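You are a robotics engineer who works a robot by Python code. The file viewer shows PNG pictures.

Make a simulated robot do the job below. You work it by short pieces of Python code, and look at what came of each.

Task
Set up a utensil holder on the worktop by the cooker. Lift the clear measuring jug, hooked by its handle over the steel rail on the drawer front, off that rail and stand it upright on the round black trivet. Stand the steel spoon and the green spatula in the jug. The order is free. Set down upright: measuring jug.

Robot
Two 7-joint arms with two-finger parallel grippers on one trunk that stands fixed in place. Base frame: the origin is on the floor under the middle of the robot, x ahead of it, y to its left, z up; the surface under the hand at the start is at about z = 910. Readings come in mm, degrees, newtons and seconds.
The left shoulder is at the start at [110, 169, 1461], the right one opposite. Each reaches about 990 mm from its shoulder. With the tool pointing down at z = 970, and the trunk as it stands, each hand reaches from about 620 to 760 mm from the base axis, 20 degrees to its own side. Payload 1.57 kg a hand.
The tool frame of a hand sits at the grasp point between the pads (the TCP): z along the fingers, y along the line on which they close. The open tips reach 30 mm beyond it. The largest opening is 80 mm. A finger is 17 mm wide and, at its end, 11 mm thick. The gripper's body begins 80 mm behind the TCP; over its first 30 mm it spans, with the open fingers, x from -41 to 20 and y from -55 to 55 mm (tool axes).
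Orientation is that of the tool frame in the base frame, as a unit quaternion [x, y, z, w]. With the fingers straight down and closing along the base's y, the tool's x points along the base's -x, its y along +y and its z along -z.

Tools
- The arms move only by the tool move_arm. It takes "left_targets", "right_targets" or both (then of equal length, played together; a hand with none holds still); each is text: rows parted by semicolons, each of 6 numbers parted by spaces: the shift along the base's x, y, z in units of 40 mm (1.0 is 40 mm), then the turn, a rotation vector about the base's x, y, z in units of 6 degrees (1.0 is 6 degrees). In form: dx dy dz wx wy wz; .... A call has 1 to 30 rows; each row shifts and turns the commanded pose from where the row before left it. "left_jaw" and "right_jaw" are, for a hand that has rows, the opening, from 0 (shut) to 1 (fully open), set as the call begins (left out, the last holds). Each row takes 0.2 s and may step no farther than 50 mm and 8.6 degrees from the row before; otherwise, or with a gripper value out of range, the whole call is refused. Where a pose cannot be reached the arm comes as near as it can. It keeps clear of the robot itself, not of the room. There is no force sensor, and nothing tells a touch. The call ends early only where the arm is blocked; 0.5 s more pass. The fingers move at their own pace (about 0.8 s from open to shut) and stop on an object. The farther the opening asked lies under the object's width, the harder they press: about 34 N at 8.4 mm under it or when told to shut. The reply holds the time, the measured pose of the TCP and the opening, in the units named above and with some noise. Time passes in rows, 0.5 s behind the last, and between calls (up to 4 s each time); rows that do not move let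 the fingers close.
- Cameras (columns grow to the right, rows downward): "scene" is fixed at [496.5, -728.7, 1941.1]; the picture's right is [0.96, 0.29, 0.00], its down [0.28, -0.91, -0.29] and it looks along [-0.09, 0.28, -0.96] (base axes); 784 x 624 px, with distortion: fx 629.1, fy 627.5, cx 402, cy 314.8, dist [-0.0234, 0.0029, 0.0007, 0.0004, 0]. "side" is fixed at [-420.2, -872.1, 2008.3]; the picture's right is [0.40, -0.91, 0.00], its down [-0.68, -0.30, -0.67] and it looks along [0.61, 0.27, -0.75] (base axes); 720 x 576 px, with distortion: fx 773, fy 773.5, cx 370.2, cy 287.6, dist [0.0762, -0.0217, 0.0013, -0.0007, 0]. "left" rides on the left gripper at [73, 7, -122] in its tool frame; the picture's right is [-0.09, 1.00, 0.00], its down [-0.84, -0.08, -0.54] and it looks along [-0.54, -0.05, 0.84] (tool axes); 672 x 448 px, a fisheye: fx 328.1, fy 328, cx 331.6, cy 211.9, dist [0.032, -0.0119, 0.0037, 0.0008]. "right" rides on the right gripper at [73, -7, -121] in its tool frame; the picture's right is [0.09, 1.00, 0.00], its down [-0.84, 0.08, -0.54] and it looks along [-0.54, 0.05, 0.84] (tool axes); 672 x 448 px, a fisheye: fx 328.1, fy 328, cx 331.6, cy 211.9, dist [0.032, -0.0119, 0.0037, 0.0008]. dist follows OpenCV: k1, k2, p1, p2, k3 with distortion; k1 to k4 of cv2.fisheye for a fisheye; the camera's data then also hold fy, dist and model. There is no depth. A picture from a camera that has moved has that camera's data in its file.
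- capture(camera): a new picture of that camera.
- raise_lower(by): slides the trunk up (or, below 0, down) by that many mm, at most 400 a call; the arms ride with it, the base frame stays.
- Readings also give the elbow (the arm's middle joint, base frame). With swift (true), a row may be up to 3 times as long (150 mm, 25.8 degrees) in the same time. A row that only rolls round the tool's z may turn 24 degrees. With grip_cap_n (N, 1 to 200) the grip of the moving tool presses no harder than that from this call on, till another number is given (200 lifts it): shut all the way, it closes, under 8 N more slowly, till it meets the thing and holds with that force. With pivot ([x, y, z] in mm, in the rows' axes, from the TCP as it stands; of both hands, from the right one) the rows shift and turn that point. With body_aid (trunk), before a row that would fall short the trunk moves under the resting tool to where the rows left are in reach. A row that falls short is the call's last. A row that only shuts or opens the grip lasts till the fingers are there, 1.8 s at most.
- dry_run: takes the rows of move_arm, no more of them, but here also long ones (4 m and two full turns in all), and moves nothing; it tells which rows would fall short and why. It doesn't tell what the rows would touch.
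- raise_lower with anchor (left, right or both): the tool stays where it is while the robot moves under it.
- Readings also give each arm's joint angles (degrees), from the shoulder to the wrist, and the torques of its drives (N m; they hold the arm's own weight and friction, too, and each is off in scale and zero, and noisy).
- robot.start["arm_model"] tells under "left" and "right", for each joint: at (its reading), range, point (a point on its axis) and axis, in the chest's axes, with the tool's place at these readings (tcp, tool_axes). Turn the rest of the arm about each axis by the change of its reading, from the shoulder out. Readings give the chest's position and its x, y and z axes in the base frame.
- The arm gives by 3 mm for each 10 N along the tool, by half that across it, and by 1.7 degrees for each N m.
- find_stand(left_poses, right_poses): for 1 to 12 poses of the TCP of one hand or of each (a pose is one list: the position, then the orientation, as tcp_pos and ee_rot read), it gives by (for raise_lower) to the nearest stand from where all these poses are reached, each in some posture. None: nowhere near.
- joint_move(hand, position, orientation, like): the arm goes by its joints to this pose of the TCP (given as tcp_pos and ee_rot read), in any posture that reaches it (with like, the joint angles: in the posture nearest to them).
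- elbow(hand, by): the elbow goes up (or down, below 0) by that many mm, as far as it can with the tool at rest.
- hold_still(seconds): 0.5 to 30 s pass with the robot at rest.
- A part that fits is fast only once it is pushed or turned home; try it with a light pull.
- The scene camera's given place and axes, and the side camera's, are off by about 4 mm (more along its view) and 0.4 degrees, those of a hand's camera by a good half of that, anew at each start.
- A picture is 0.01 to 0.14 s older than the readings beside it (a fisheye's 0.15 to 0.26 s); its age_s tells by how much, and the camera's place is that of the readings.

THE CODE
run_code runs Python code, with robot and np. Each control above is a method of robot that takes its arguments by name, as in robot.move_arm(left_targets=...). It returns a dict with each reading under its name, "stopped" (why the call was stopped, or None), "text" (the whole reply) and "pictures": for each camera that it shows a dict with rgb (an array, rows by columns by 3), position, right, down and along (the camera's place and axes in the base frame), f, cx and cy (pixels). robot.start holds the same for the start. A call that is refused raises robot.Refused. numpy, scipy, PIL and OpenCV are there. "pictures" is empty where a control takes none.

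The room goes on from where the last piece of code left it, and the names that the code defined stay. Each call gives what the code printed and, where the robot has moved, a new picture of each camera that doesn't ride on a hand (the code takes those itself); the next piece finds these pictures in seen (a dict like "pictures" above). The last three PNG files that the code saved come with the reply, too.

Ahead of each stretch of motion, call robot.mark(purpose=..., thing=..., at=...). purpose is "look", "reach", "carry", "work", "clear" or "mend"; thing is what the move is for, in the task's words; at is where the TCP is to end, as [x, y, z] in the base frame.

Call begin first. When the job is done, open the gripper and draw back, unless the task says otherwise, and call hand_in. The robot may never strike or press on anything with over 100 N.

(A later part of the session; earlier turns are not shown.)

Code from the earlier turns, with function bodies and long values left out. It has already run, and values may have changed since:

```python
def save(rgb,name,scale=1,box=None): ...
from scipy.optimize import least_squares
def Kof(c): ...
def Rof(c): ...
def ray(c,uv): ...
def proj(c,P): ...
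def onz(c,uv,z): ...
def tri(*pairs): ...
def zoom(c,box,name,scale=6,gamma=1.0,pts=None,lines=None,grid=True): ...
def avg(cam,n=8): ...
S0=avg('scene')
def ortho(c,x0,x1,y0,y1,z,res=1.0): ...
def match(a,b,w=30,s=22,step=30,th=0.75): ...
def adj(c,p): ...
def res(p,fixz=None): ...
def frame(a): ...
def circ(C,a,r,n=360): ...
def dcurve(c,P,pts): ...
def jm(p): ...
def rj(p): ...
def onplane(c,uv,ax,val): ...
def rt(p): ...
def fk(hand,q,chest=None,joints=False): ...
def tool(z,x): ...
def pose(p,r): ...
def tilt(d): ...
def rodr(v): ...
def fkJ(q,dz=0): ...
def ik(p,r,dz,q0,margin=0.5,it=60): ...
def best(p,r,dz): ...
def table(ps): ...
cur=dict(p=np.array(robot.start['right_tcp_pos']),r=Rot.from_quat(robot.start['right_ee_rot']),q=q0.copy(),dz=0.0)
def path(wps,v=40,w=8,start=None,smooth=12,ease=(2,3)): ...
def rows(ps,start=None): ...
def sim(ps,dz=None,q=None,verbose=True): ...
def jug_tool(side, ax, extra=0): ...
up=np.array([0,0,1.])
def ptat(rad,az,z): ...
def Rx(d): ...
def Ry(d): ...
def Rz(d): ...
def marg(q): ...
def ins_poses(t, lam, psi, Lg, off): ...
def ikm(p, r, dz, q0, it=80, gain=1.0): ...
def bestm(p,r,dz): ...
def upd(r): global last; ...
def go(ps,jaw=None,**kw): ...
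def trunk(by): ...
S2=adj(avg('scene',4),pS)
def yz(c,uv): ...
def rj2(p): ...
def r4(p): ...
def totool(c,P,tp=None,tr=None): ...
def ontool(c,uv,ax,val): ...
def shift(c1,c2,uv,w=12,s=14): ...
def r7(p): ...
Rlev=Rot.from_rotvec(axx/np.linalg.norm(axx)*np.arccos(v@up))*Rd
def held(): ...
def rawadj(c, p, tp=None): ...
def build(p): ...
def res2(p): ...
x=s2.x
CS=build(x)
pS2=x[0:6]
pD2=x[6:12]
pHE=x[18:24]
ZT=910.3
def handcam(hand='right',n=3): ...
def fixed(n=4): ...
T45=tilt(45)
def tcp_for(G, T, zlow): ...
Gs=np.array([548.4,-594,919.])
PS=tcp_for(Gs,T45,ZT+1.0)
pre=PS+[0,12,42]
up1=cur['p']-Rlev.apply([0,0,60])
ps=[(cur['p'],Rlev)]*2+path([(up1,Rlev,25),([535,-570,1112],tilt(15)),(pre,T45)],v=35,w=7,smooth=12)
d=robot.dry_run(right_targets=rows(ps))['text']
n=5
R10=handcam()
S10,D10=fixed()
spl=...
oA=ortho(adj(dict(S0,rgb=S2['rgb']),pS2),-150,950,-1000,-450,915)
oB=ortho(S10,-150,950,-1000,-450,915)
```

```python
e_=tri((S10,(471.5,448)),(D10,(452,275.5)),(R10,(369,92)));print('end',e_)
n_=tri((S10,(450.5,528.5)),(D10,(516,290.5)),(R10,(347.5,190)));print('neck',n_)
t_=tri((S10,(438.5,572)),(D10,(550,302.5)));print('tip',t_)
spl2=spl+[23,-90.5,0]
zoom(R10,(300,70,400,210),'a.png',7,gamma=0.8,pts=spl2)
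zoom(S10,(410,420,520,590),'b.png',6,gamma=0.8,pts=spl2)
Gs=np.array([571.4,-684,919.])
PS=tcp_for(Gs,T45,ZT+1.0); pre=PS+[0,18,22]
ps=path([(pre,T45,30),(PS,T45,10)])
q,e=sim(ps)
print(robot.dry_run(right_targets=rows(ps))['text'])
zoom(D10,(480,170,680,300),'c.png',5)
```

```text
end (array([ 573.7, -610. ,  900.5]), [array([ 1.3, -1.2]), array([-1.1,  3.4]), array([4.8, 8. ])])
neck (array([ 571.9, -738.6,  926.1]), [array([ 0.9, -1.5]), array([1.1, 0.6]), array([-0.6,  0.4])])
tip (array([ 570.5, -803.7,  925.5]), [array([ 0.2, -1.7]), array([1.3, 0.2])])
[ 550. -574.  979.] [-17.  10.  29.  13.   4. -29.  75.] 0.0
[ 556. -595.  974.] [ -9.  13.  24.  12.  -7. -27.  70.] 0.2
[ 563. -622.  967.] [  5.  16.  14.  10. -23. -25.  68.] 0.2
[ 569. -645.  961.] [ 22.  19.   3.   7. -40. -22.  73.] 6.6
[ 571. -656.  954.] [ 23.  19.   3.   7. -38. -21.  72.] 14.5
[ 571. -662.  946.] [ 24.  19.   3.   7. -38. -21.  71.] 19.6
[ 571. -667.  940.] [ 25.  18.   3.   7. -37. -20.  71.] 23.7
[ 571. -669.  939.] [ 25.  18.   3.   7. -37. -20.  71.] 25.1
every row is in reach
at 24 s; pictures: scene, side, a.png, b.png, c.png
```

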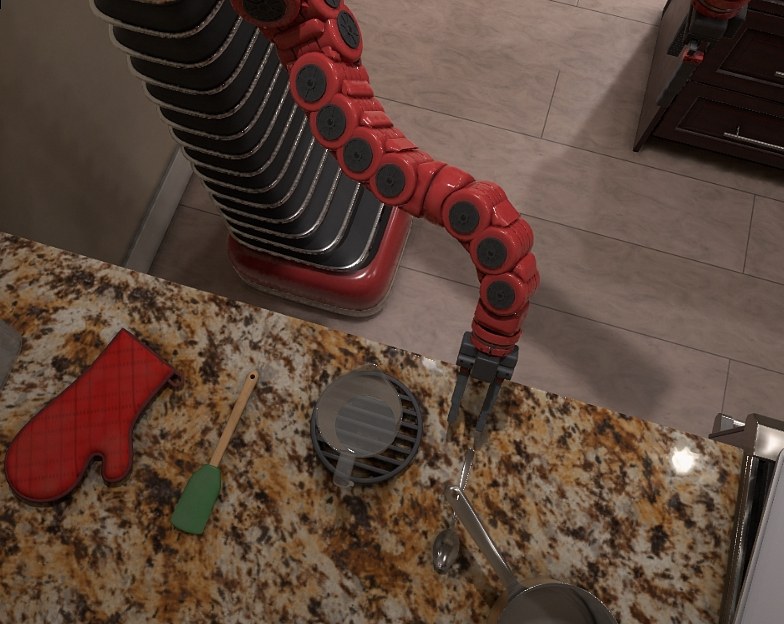

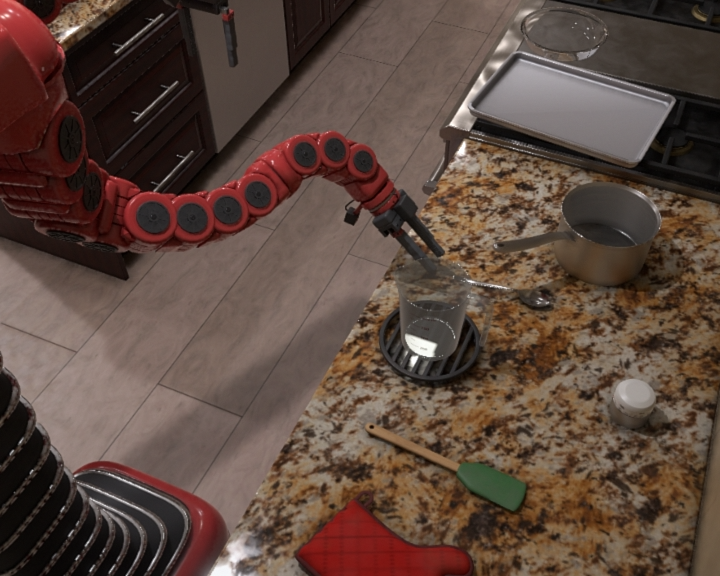

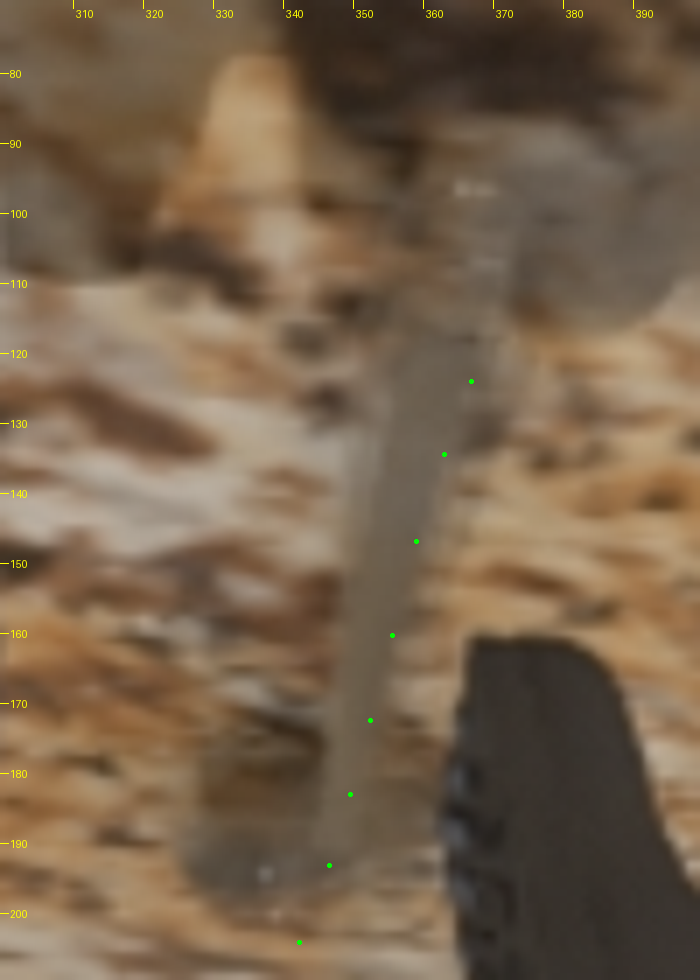

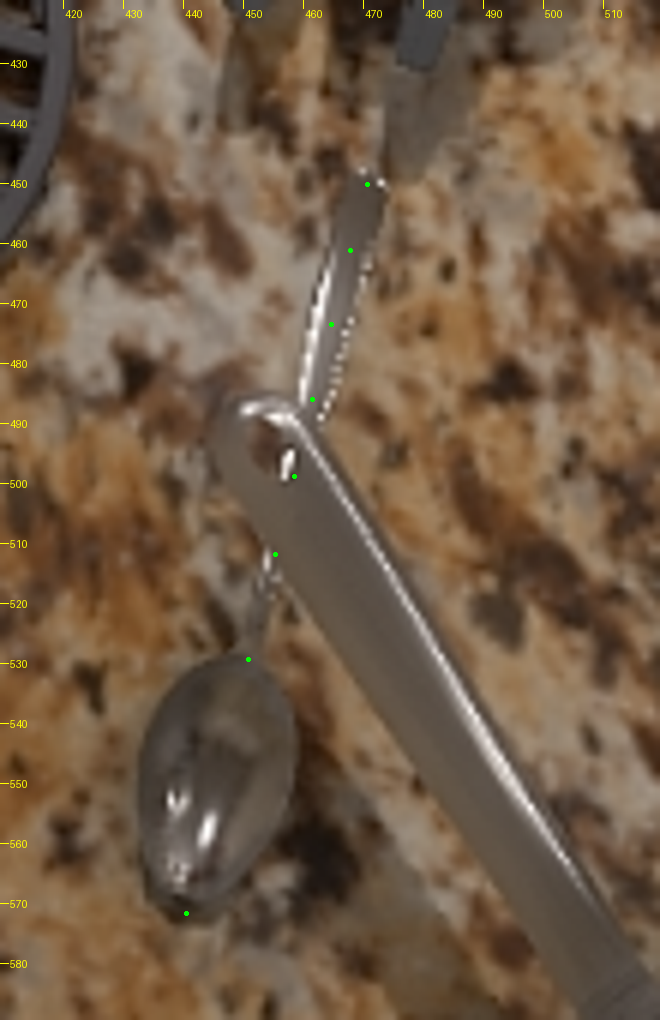

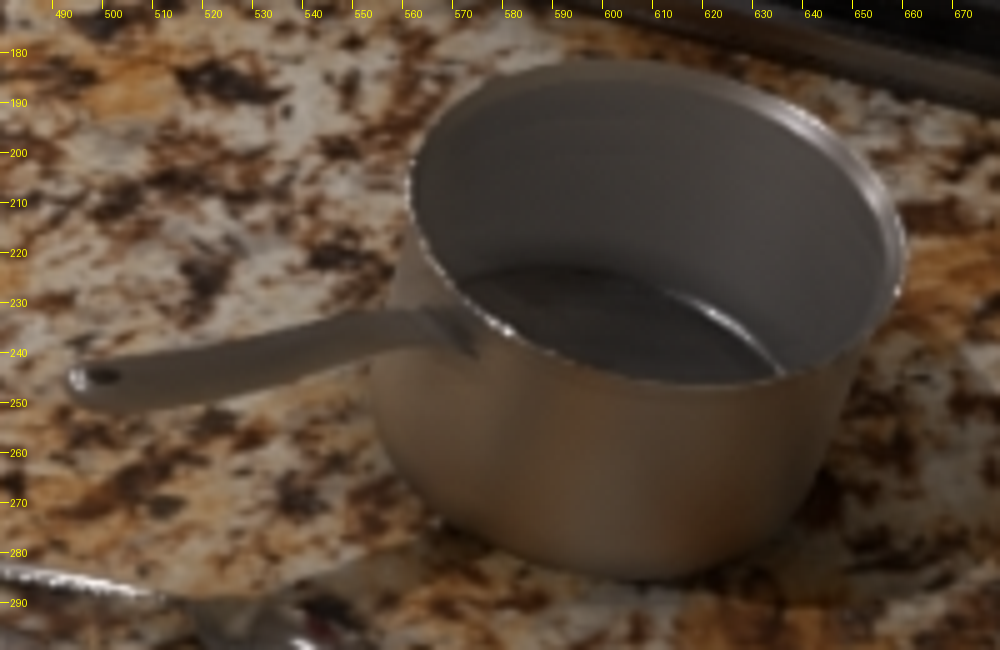

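```python
r=robot.hold_still(seconds=0.8); upd(r)
R11=handcam(); S11,D11=fixed()
print('fk',fkJ(cur['q'],cur['dz'])[0].round(1),cur['mp'])
zoom(R11,(300,70,400,220),'a.png',7,gamma=0.8,pts=spl2)
zoom(S11,(410,420,520,600),'b.png',6,gamma=0.8,pts=spl2)
zoom(D11,(440,255,580,325),'c.png',8,gamma=0.8,pts=spl2)
```

```text
t 25.0 stopped None tcp [ 549.2 -565.8  981.9] err [0.8 1.  1.4] rot err [0.1 0.1 0.2] open 33.3 q [-15.9  10.2  29.2  13.4   4.7 -28.4  73.8] dz 47.5
   torques [-0.36, 12.14, 8.08, 1.95, -1.13, 0.12, 0.08] elbow [364.2, -310.1, 1166.3]
fk [ 546.9 -582.7  980.8] [ 549.2 -565.8  981.9]
at 25 s; pictures: scene, side, a.png, b.png, c.png
```

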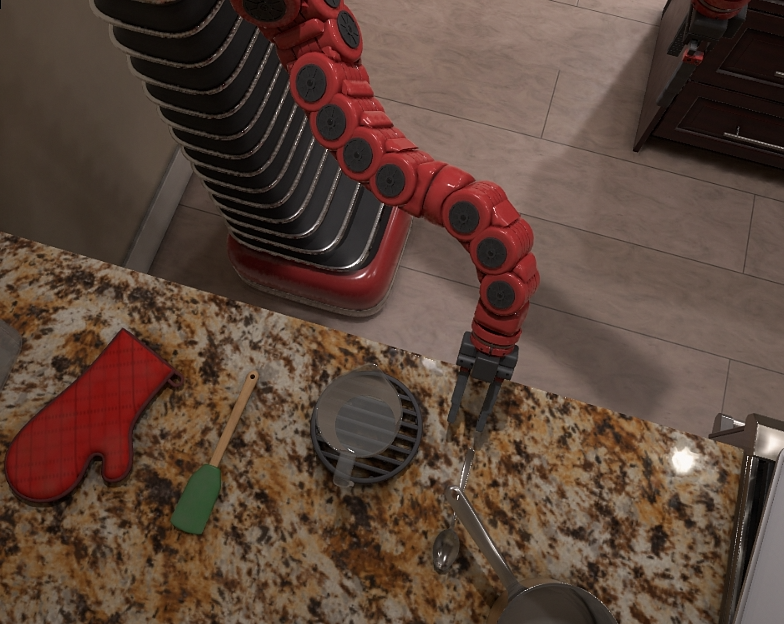

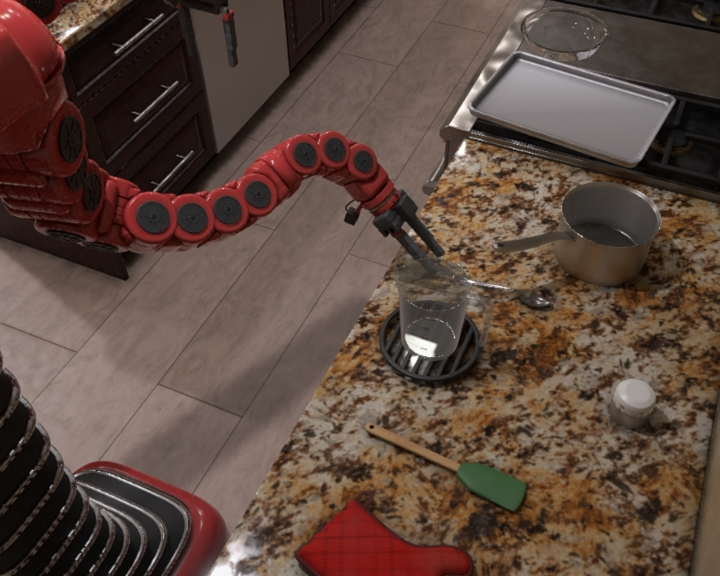

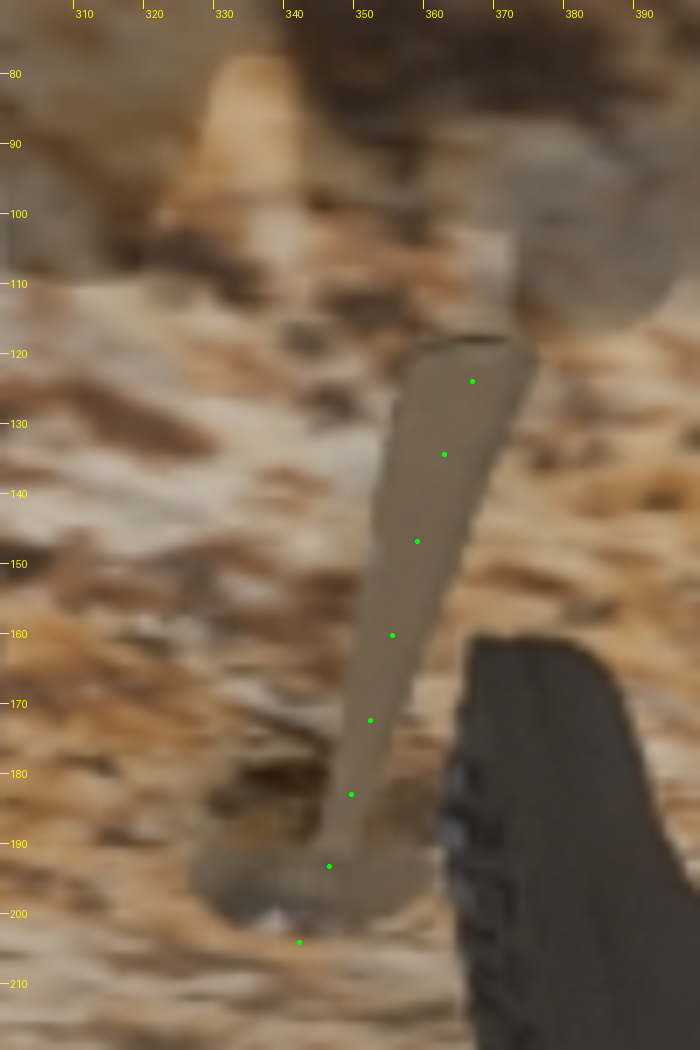

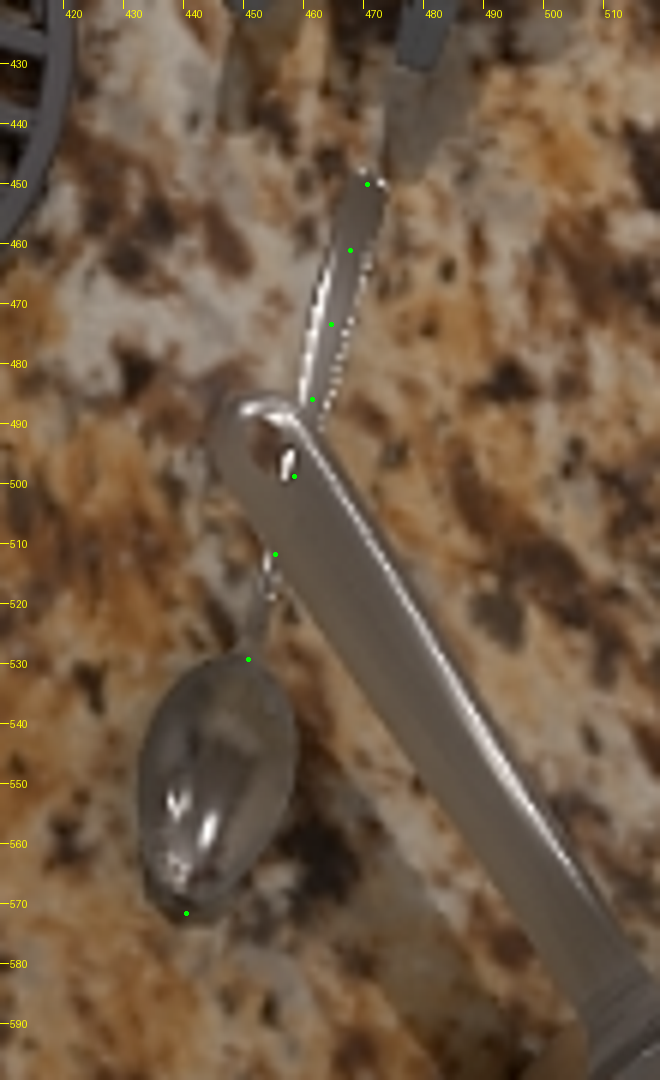

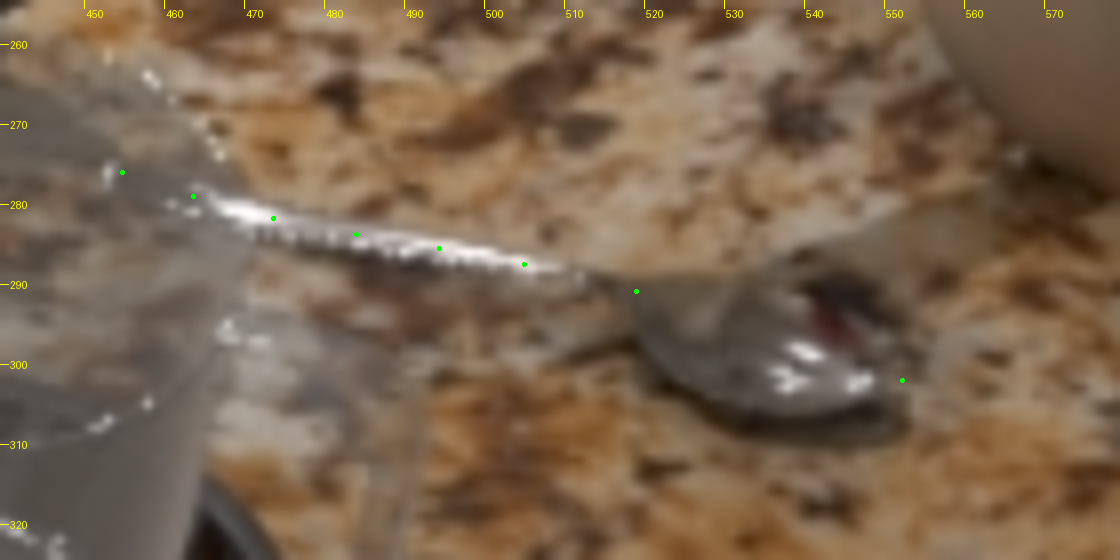

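```python
MAPB=(0,950,-1000,-450); MAPC=adj(dict(S0,rgb=S2['rgb']),pS2); ZM=909+x[24]
MAP=ortho(MAPC,*MAPB,ZM)
def pnp(c,region,verbose=True,w=14):
    # position of a hand camera over the worktop, from the granite pattern
    c1=c
    for it in range(2):
        o=ortho(c1,*MAPB,ZM); m=match(MAP,o,w=w,s=14,step=10,th=0.9)
        Pa=np.c_[m[:,0]+MAPB[0],MAPB[3]-m[:,1],np.full(len(m),ZM)]; Pb=np.c_[m[:,2]+MAPB[0],MAPB[3]-m[:,3],np.full(len(m),ZM)]
        ok=region(Pa); uv=proj(c1,Pb[ok]); Pa=Pa[ok]
        f=lambda p:np.r_[(proj(adj(c,p),Pa)-uv).ravel()/0.7,p[:3]/4,p[3:]/0.2]
        s=least_squares(f,np.zeros(6),loss='soft_l1'); c1=adj(c,s.x)
    if verbose: print('pnp',len(Pa),s.x.round(2),np.median(abs(f(s.x))).round(2))
    return c1,s.x
reg=lambda P:(P[:,1]<-505)&(P[:,1]>-720)&(P[:,0]>495)&(P[:,0]<800)
R11p,px=pnp(R11,reg)
def tipcorner(c,uvl,uvr,opening):
    a,b=ray(c,uvl),ray(c,uvr); yt=cur['mr'].apply([0,1,0])
    s=np.linalg.lstsq(np.c_[-a,b],yt*(opening+1.5),rcond=None)[0]
    return c['position']+(a*s[0]+b*s[1])/2
tc=tipcorner(R11p,(297.5,153.5),(366.8,160.6),33.3)
print('corner seen',tc.round(1),'by readings',(cur['mp']+cur['mr'].apply([8.5,0,30])).round(1),'table',ZM)
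print('corner on plane z=30',ontool(R11,(297.5,153.5),2,30).round(1),ontool(R11,(366.8,160.6),2,30).round(1))
print('end',tri((S11,(471.5,448)),(D11,(452,275.5)),(R11p,(368,118.5))))
for uv in [(364,130),(360,143),(357,155),(354,166),(351,178),(348,189)]:
    print(onplane(R11p,uv,0,571.4).round(1),end=' ')
Gs=np.array([571.3,-680,919.])
PS=tcp_for(Gs,T45,ZT+1.0)
for ex in(0,10,20,30):
    ps=path([(PS+[0,18,22],T45,30),(PS+np.array([.7,-.7,0])*ex,T45,10)])
    print(ex,robot.dry_run(right_targets=rows(ps))['text'])
```

```text
pnp 449 [-0.32  0.92  0.7  -0.09 -0.03 -0.03] 0.05
corner seen [ 547.6 -578.2  957.1] by readings [ 549.2 -581.   954.6] table 910.8974066090548
corner on plane z=30 [  8.1 -18.8  30. ] [ 7.5 16.6 30. ]
end (array([ 570.7, -613. ,  914. ]), [array([-0.1, -0.6]), array([0.5, 0.2]), array([0.6, 0.2])])
[ 571.4 -636.4  910.6] [ 571.4 -655.2  912.6] [ 571.4 -670.4  916.5] [ 571.4 -687.5  919.7] [ 571.4 -706.1  924.5] [ 571.4 -727.4  928.8] 0 every row is in reach
10 right hand would fall short: row 7, 8 (row 7: the arm can't take that pose from this posture; short by 4.0 mm and 0.0 degrees; the last pose is in reach with the trunk moved by -50.0 mm; with body_aid the robot looks for a place from which the rows are in reach)
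20 right hand would fall short: row 7, 8 (row 7: the arm can't take that pose from this posture; short by 11.0 mm and 0.0 degrees; the last pose is in reach with the trunk moved by -50.0 mm; with body_aid the robot looks for a place from which the rows are in reach)
30 right hand would fall short: row 7, 8, 9 (row 7: the arm can't take that pose from this posture; short by 10.0 mm and 0.0 degrees; the last pose is in reach with the trunk moved by -100.0 mm; with body_aid the robot looks for a place from which the rows are in reach)
at 25 s; pictures: scene, side
```

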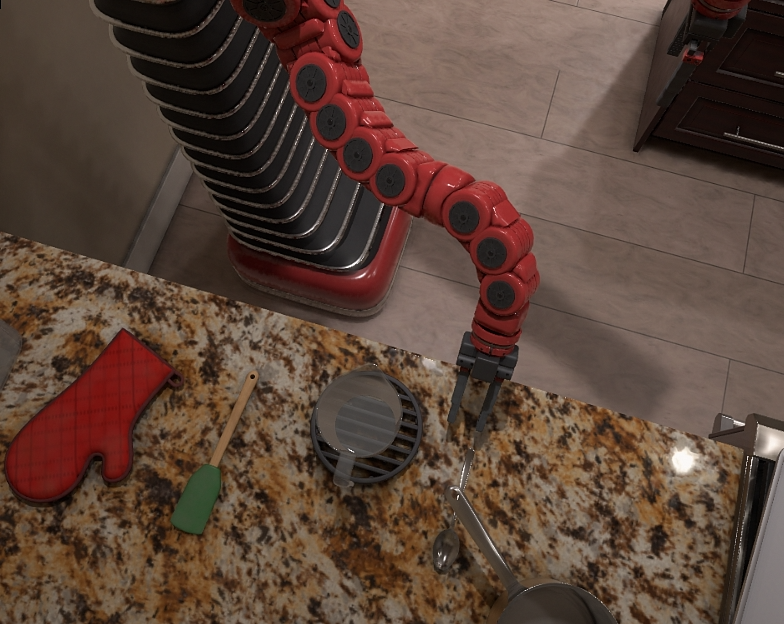

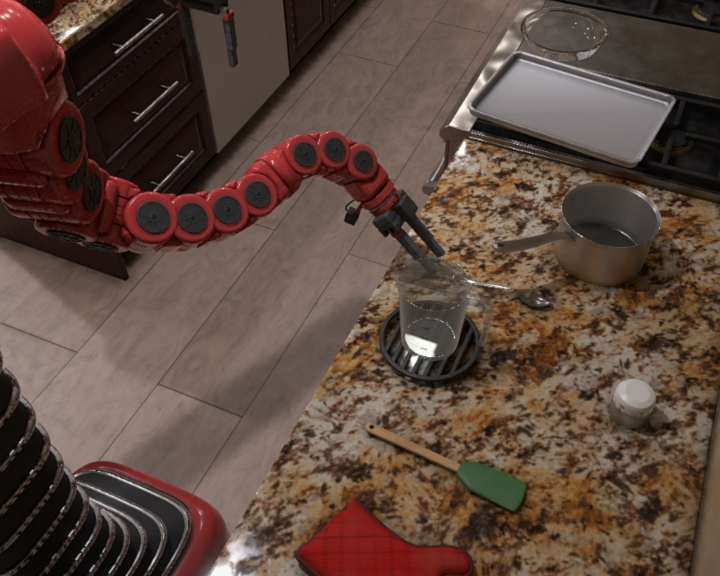

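```python
Gs=np.array([572.4,-687,919.])
PS=tcp_for(Gs,T45,ZT+1.0)
robot.mark(purpose='reach',thing='steel spoon',at=[float(v) for v in PS])
r=trunk(-28)
ps=path([([PS[0],-615,953],T45,25),(PS+[0,14,12],T45,25),(PS+[0,0,1],T45,8)],smooth=10)
d=robot.dry_run(right_targets=rows(ps))['text']; print(len(ps),d)
assert d.startswith('every row')
r=go(ps+[ps[-1]])
R12=handcam()
R12p,px=pnp(R12,lambda P:(P[:,1]<-580)&(P[:,1]>-760)&(P[:,0]>495)&(P[:,0]<720)&(abs(P[:,0]-560)>35))
tc=tipcorner(R12p,(297.5,153.5),(366.8,160.6),33.3)
print('corner seen',tc.round(1),'by readings',(cur['mp']+cur['mr'].apply([8.5,0,30])).round(1),'table',ZM)
spl2=spl+[22.7,-87,-1]
zoom(R12p,(170,0,500,300),'a.png',3.5,gamma=0.7,pts=spl2)
```

```text
t 26.1 stopped None tcp [ 547.7 -565.8  954.3] err [-0.7  1.   1.8] rot err [0.1 0.1 0.2] open 33.3 q [-13.9  10.2  28.1  13.8   3.  -28.6  73.7] dz 21.1
   torques [-0.86, 13.1, 7.79, 2.32, -1.22, 0.1, 0.09] elbow [364.9, -312.2, 1134.8]
8 every row is in reach
t 28.8 stopped None tcp [ 573.  -672.1  941.7] err [ 0.6 -0.3  2.2] rot err [0.1 0.  0.1] open 33.3 q [ 17.2  22.7  10.4   1.2 -36.5 -17.3  72.6] dz 22.5
   torques [-0.59, 20.89, 1.1, 2.92, -0.74, 0.18, 0.06] elbow [438.1, -364.3, 1187.9]
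pnp 194 [-0.26  0.69 -0.29  0.05 -0.21 -0.03] 0.12
corner seen [ 572.8 -683.8  916.2] by readings [ 573.  -687.3  914.4] table 910.8974066090548
at 29 s; pictures: scene, side, a.png
```

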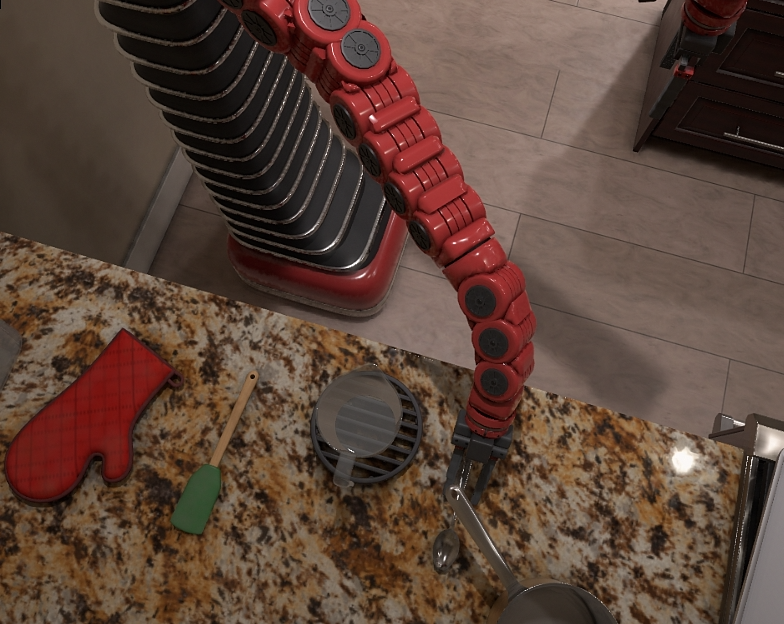

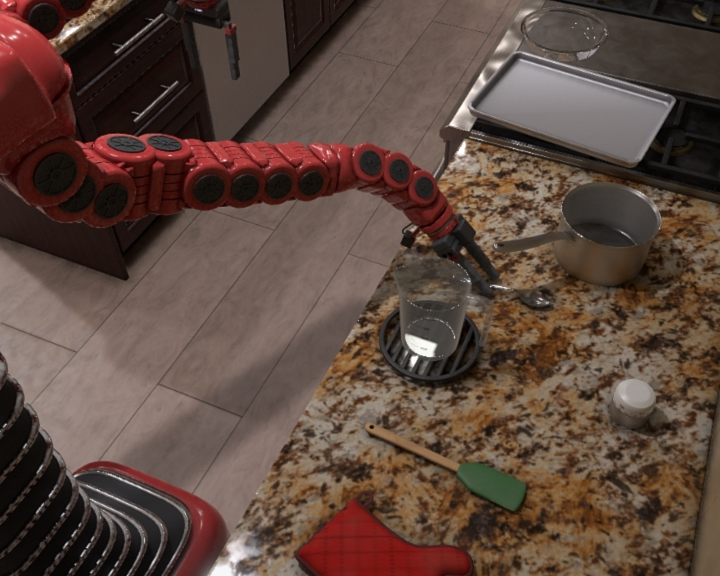

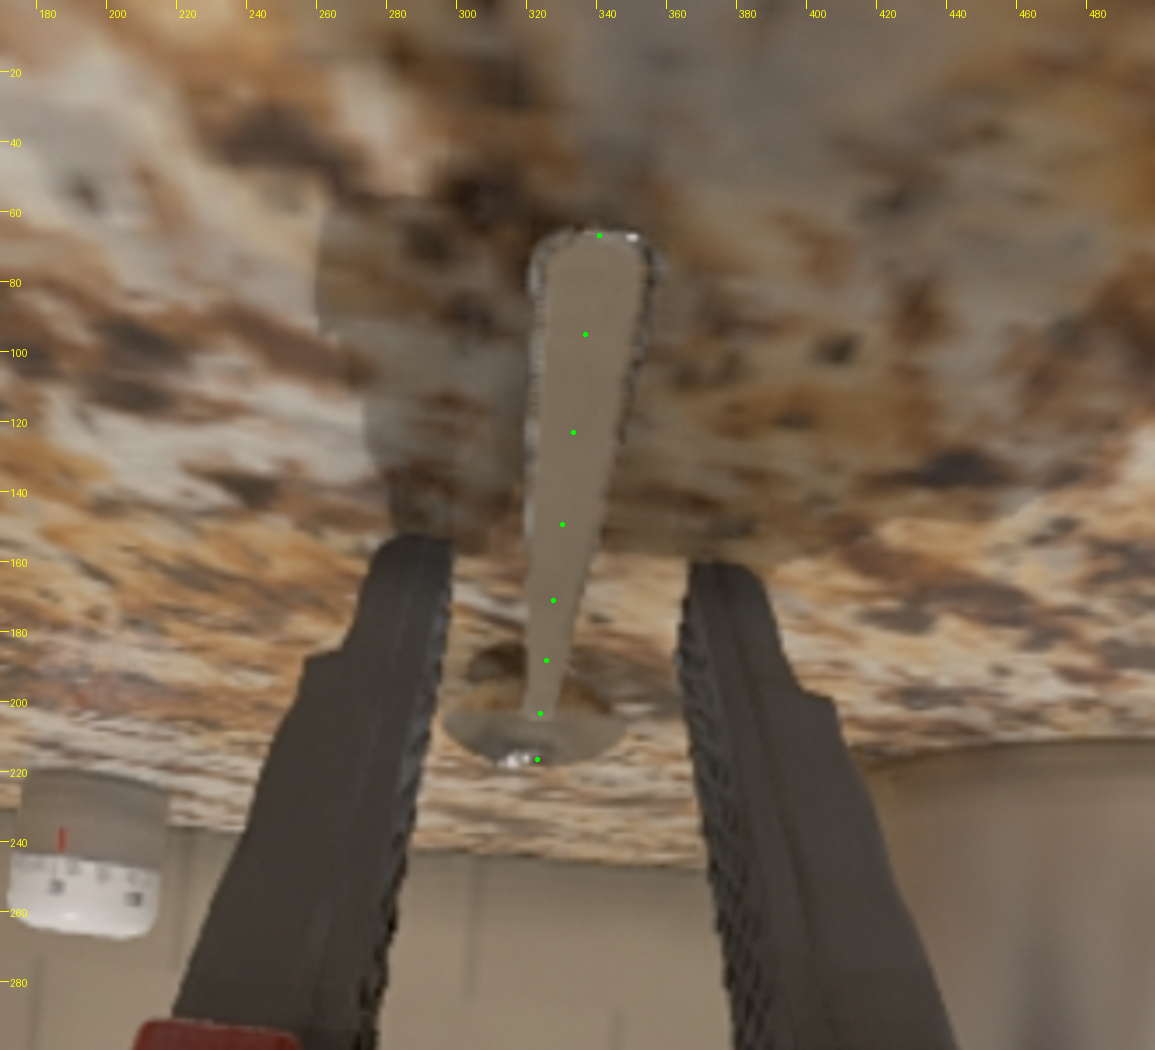

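```python
p=cur['p']+[-1.2,0,-3.4]
r=go([(p,T45)])
r=go([(p,T45)]*3,jaw=0)
R13=handcam()
R13p,px=pnp(R13,lambda P:(P[:,1]<-580)&(P[:,1]>-760)&(P[:,0]>495)&(P[:,0]<720)&(abs(P[:,0]-560)>35))
zoom(R13p,(170,0,500,300),'a.png',3.5,gamma=0.7,pts=spl2)
```

```text
t 29.6 stopped None tcp [ 572.2 -670.4  936.7] err [1.  1.4 0.6] rot err [ 0.3  0.1 -0.1] open 33.3 q [ 17.4  22.5  10.3   1.3 -36.5 -17.3  72.8] dz 22.5
   torques [0.05, 20.65, 1.4, 2.95, -0.77, 0.1, 0.09] elbow [438.3, -366.1, 1184.4]
t 30.7 stopped None tcp [ 572.4 -670.8  936.7] err [1.2 1.  0.6] rot err [0.  0.1 0. ] open 8.3 q [ 18.   22.5   9.9   1.3 -36.9 -17.3  73. ] dz 22.5
   torques [0.04, 17.17, 1.64, 1.21, -0.61, 0.13, 0.1] elbow [436.9, -367.4, 1186.5]
pnp 194 [ 0.36  1.44  0.78 -0.01 -0.15  0.11] 0.12
at 31 s; pictures: scene, side, a.png
```

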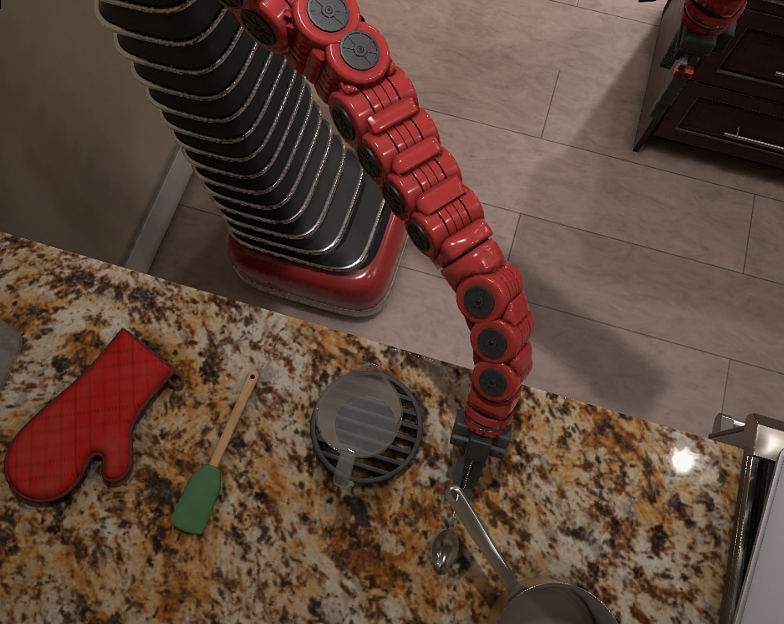

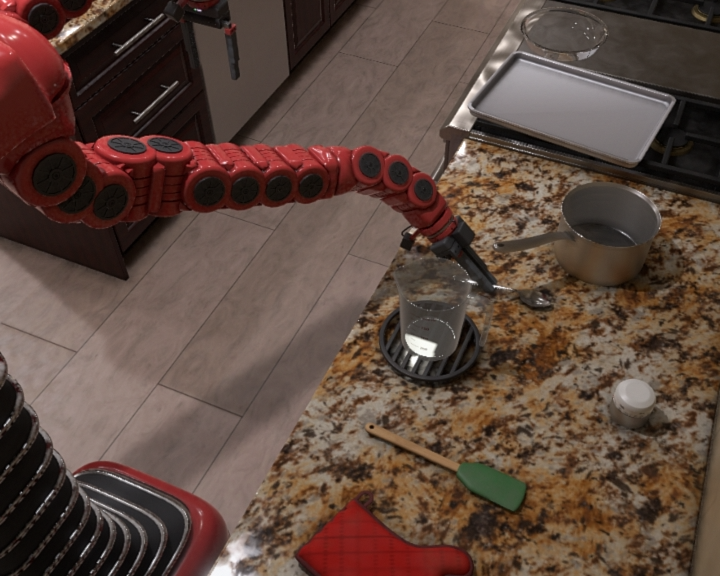

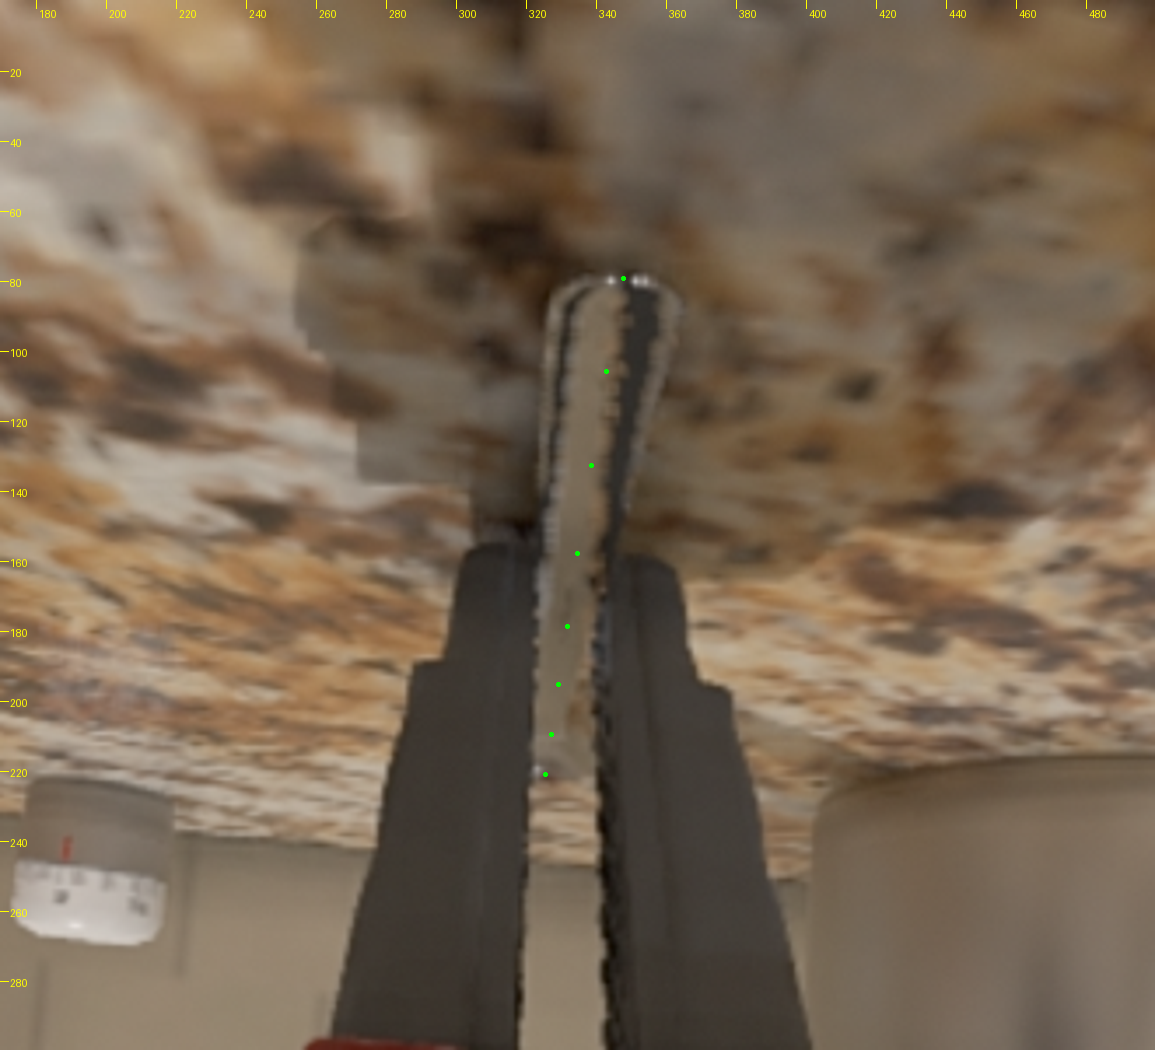

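```python
SPT=totool(None,spl2-px[:3]); print(SPT.round(1))
# jug as it stands
S13,D13=fixed()
JB=np.array([399.5,-630.5,929.5]); 
jl=[circ(JB+[0,0,145],up,59.3),circ(JB+[0,0,3],up,47.9)]
zoom(S13,(300,355,430,495),'a.png',6,lines=jl); zoom(D13,(365,240,505,395),'b.png',6,lines=jl)
print('pan',tri((S13,(451,486)),(D13,(494,247))),tri((S13,(512,588)),(D13,(568,236))))
PANH=np.linspace([553,-694,1040],[668,-822,1015],20)
def dens(P,n=5): return np.vstack([np.linspace(P[i],P[i+1],n,endpoint=False) for i in range(len(P)-1)]+[P[-1:]])
spoonpts=np.vstack([dens(SPT)]+[SPT[6]+(SPT[7]-SPT[6])*f+[0,s*w,0] for f,w in((.25,15),(.5,19),(.75,15)) for s in(-1,1)]+[SPT[6]+(SPT[7]-SPT[6])*.5+T45.inv().apply([0,0,-14])])
def handpts(op):
    h=op/2; P=[]
    for z in np.linspace(-80,30,12):
        th=11 if z>5 else 16
        P+=[(xx,s*yy,z) for xx in(-8.5,8.5) for s in(-1,1) for yy in(h,h+th)]
    P+=[(xx,yy,z) for xx in(-41,-10,20) for yy in(-55,-25,0,25,55) for z in(-80,-110)]
    P+=[(42*np.cos(t),42*np.sin(t),z) for t in np.linspace(0,6.28,8,endpoint=False) for z in(-130,-170,-210)]
    P+=[(73+a,-7+b,-121+c) for a in(-20,20) for b in(-20,20) for c in(-25,15)]
    return np.array(P,float)
def jugdist(P):
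    r=np.hypot(P[:,0]-JB[0],P[:,1]-JB[1]); z=P[:,2]-JB[2]
    zz=z.clip(0,145); d=np.hypot(r-(47.6+zz*0.075),z-zz)-1.5
    sp=np.linalg.norm(P-(JB+[0,68,143]),axis=1)-3
    hd=np.min(np.linalg.norm(P[:,None]-dens(JB+np.array([[0,-58,128],[0,-92,125],[0,-88,30]]))[None],axis=2),1)-11
    return np.minimum(np.minimum(d,sp),hd)
def clear(ps,load,op,show=True):
    H=handpts(op); out=[]
    for p,r in ps:
        A=p+r.apply(H); Bq=p+r.apply(load) if load is not None else A
        pd=lambda X:np.min(np.linalg.norm(X[:,None]-PANH[None],axis=2))-12
        out.append([*p,jugdist(A).min(),jugdist(Bq).min(),pd(A),pd(Bq),A[:,2].min()-ZT,Bq[:,2].min()-ZT])
    if show:
        print('tcp | jug: hand load | pan: hand load | table: hand load')
        for o in out: print(' '.join('%6.0f'%v for v in o))
    return np.array(out)
GT=SPT[3]+(SPT[4]-SPT[3])*.6
def sp_pose(G,phi,psi):
    r=Rz(psi)*Rx(phi)*T45; return (np.array(G,float)-r.apply(GT),r)
def sp_tip(tip,phi,psi):
    r=Rz(psi)*Rx(phi)*T45; return (np.array(tip,float)-r.apply(SPT[-1]),r)
A1=(cur['p']+[0,8,22],T45,15)
A2=sp_pose([545,-565,1040],35,0)
ps1=path([A1,sp_pose([560,-610,985],14,0),A2],v=35,w=7.5)
clear(ps1,spoonpts,8)
for psi in(-45,-60,-75):
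  for dzu in(0,40,80):
    d=Rz(psi).apply([0,1,0]); o=np.array([0,0,dzu])
    w=[A1[:2],A2,sp_pose([510,-545,1165],60,psi*.45),sp_tip(JB+[0,0,165]+d*5,74,psi),sp_tip(JB+[0,0,4]+d*5,74,psi)]
    w=w[:2]+[(p-o,r) for p,r in w[2:]]
    ps=path(w,v=48,w=8.5,smooth=6)
    print(psi,dzu,len(ps),robot.dry_run(right_targets=rows(ps))['text'])
```

```text
[[ 55.7  -2.2 -22.3]
 [ 43.7  -2.   -9.1]
 [ 28.9  -1.8   4.3]
 [ 12.4  -1.6  16.1]
 [ -4.4  -1.4  27.7]
 [-21.   -1.3  39.3]
 [-41.6  -1.   56.3]
 [-83.2   0.8 103.4]]
pan (array([ 547.9, -686.3, 1042.4]), [array([-0. ,  0.3]), array([-0.2, -0. ])]) (array([ 666.8, -792.3, 1005.6]), [array([-0.1,  1.6]), array([-1.1, -0.1])])
tcp | jug: hand load | pan: hand load | table: hand load
   571   -671    939     59    121     42     91      2      3
   571   -666    950     59    121     44     81     13     13
   569   -652    966     57    118     55     69     28     25
   566   -628    985     53    113     66     61     45     35
   562   -605   1005     55    104     75     55     64     45
   557   -589   1024     62     93     82     52     83     54
   552   -576   1043     72     83     91     53    102     59
   548   -566   1058     81     76    102     56    117     64
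   547   -563   1063     81     74    105     58    122     65
-45 0 16 every row is in reach
-45 40 16 every row is in reach
-45 80 16 every row is in reach
-60 0 18 every row is in reach
-60 40 18 every row is in reach
-60 80 18 every row is in reach
-75 0 19 every row is in reach
-75 40 19 every row is in reach
-75 80 19 every row is in reach
at 31 s; pictures: scene, side, a.png, b.png
```

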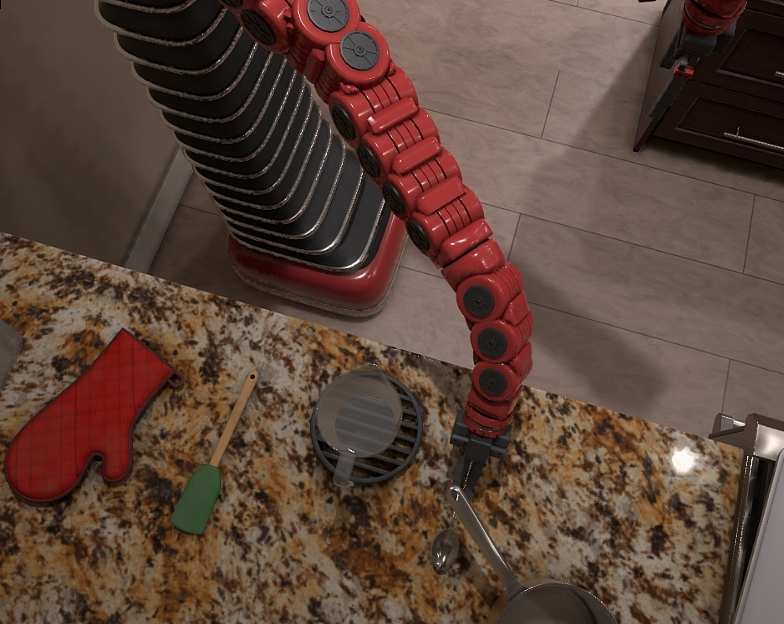

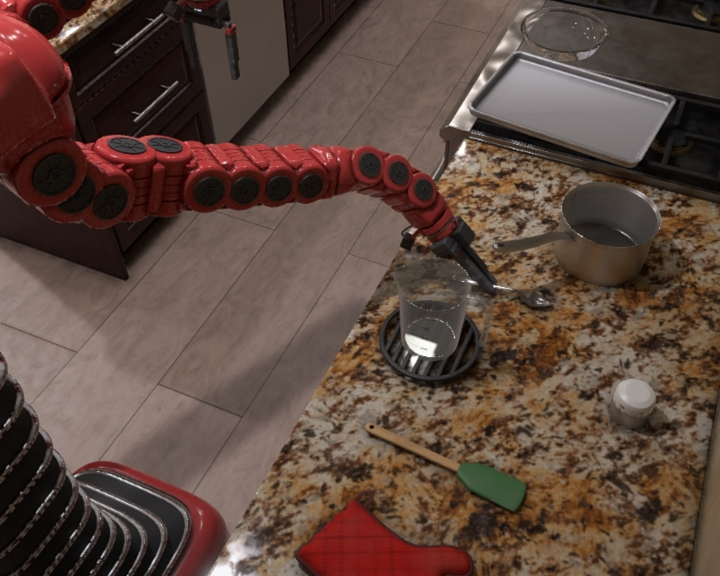

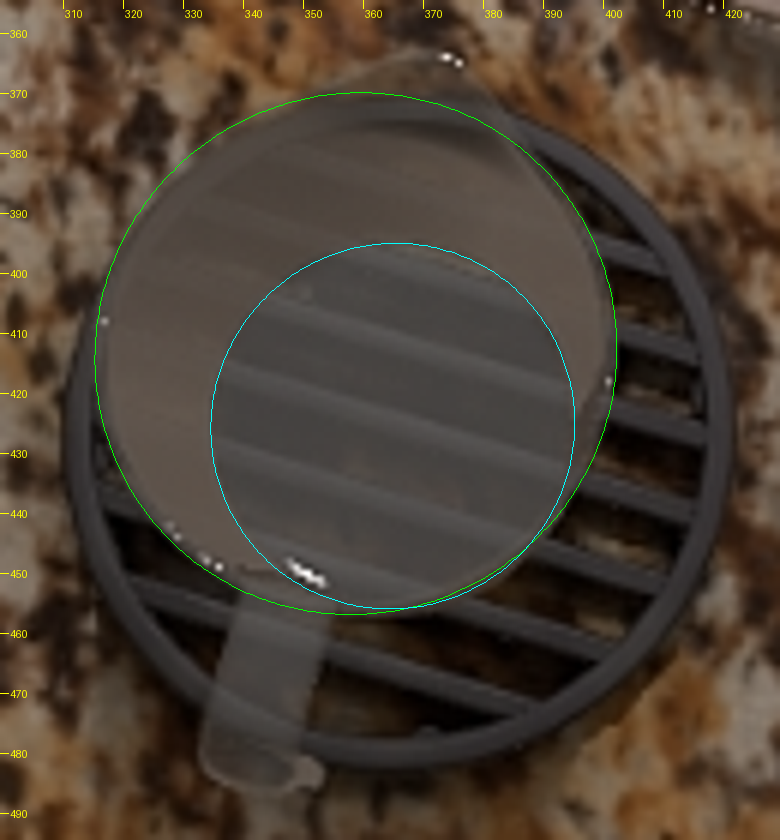

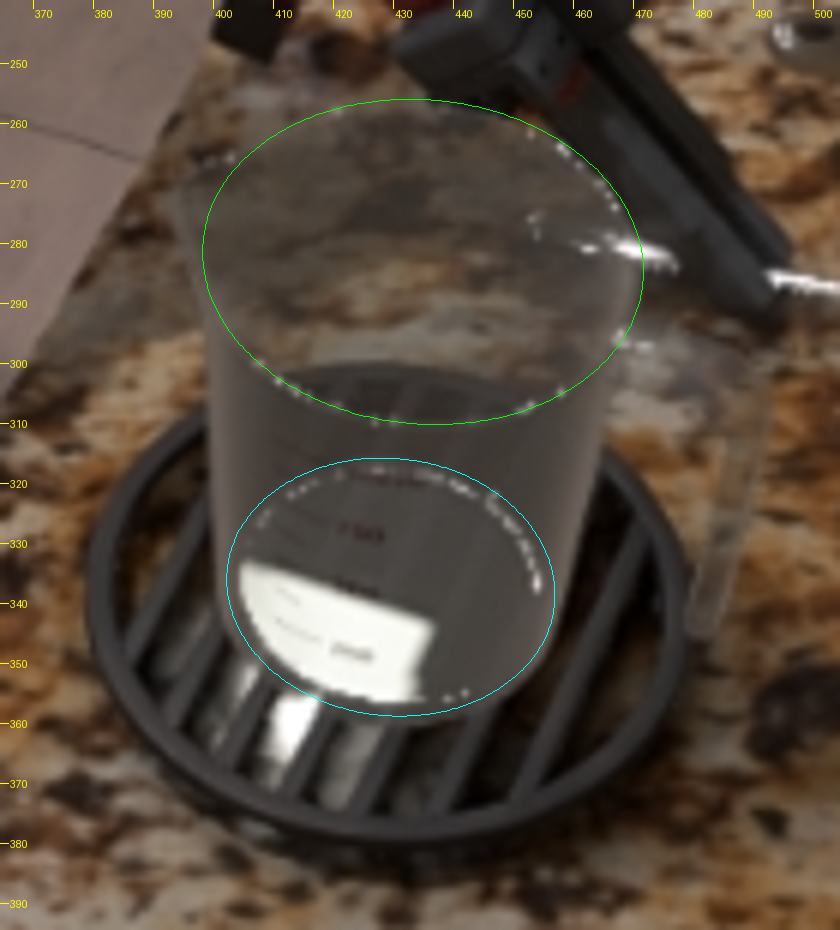

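```python
JB=np.array([399.7,-630.0,929.5])
d=robot.dry_run(right_targets=rows(ps1))['text']; print(d); assert d.startswith('every row')
robot.mark(purpose='carry',thing='steel spoon',at=[425.,-615.,1065.])
r=go(ps1+[ps1[-1]])
R14=handcam(); S14,D14=fixed()
sw=cur['mp']+cur['mr'].apply(SPT)
zoom(R14,(170,0,500,300),'a.png',3,gamma=0.7,pts=sw)
u=proj(D14,sw).mean(0).astype(int); zoom(D14,(u[0]-70,u[1]-70,u[0]+70,u[1]+70),'b.png',6,pts=sw)
```

```text
every row is in reach
t 34.0 stopped None tcp [ 545.6 -562.1 1065.3] err [-0.9  1.2  2.2] rot err [-0.1  0.1 -0.1] open 8.3 q [ -8.3  34.1  31.8  -2.1 -17.  -26.3  36.6] dz 22.0
   torques [-0.25, 13.94, -2.41, 3.07, -0.04, 0.11, 0.06] elbow [433.8, -358.9, 1360.6]
at 34 s; pictures: scene, side, a.png, b.png
```

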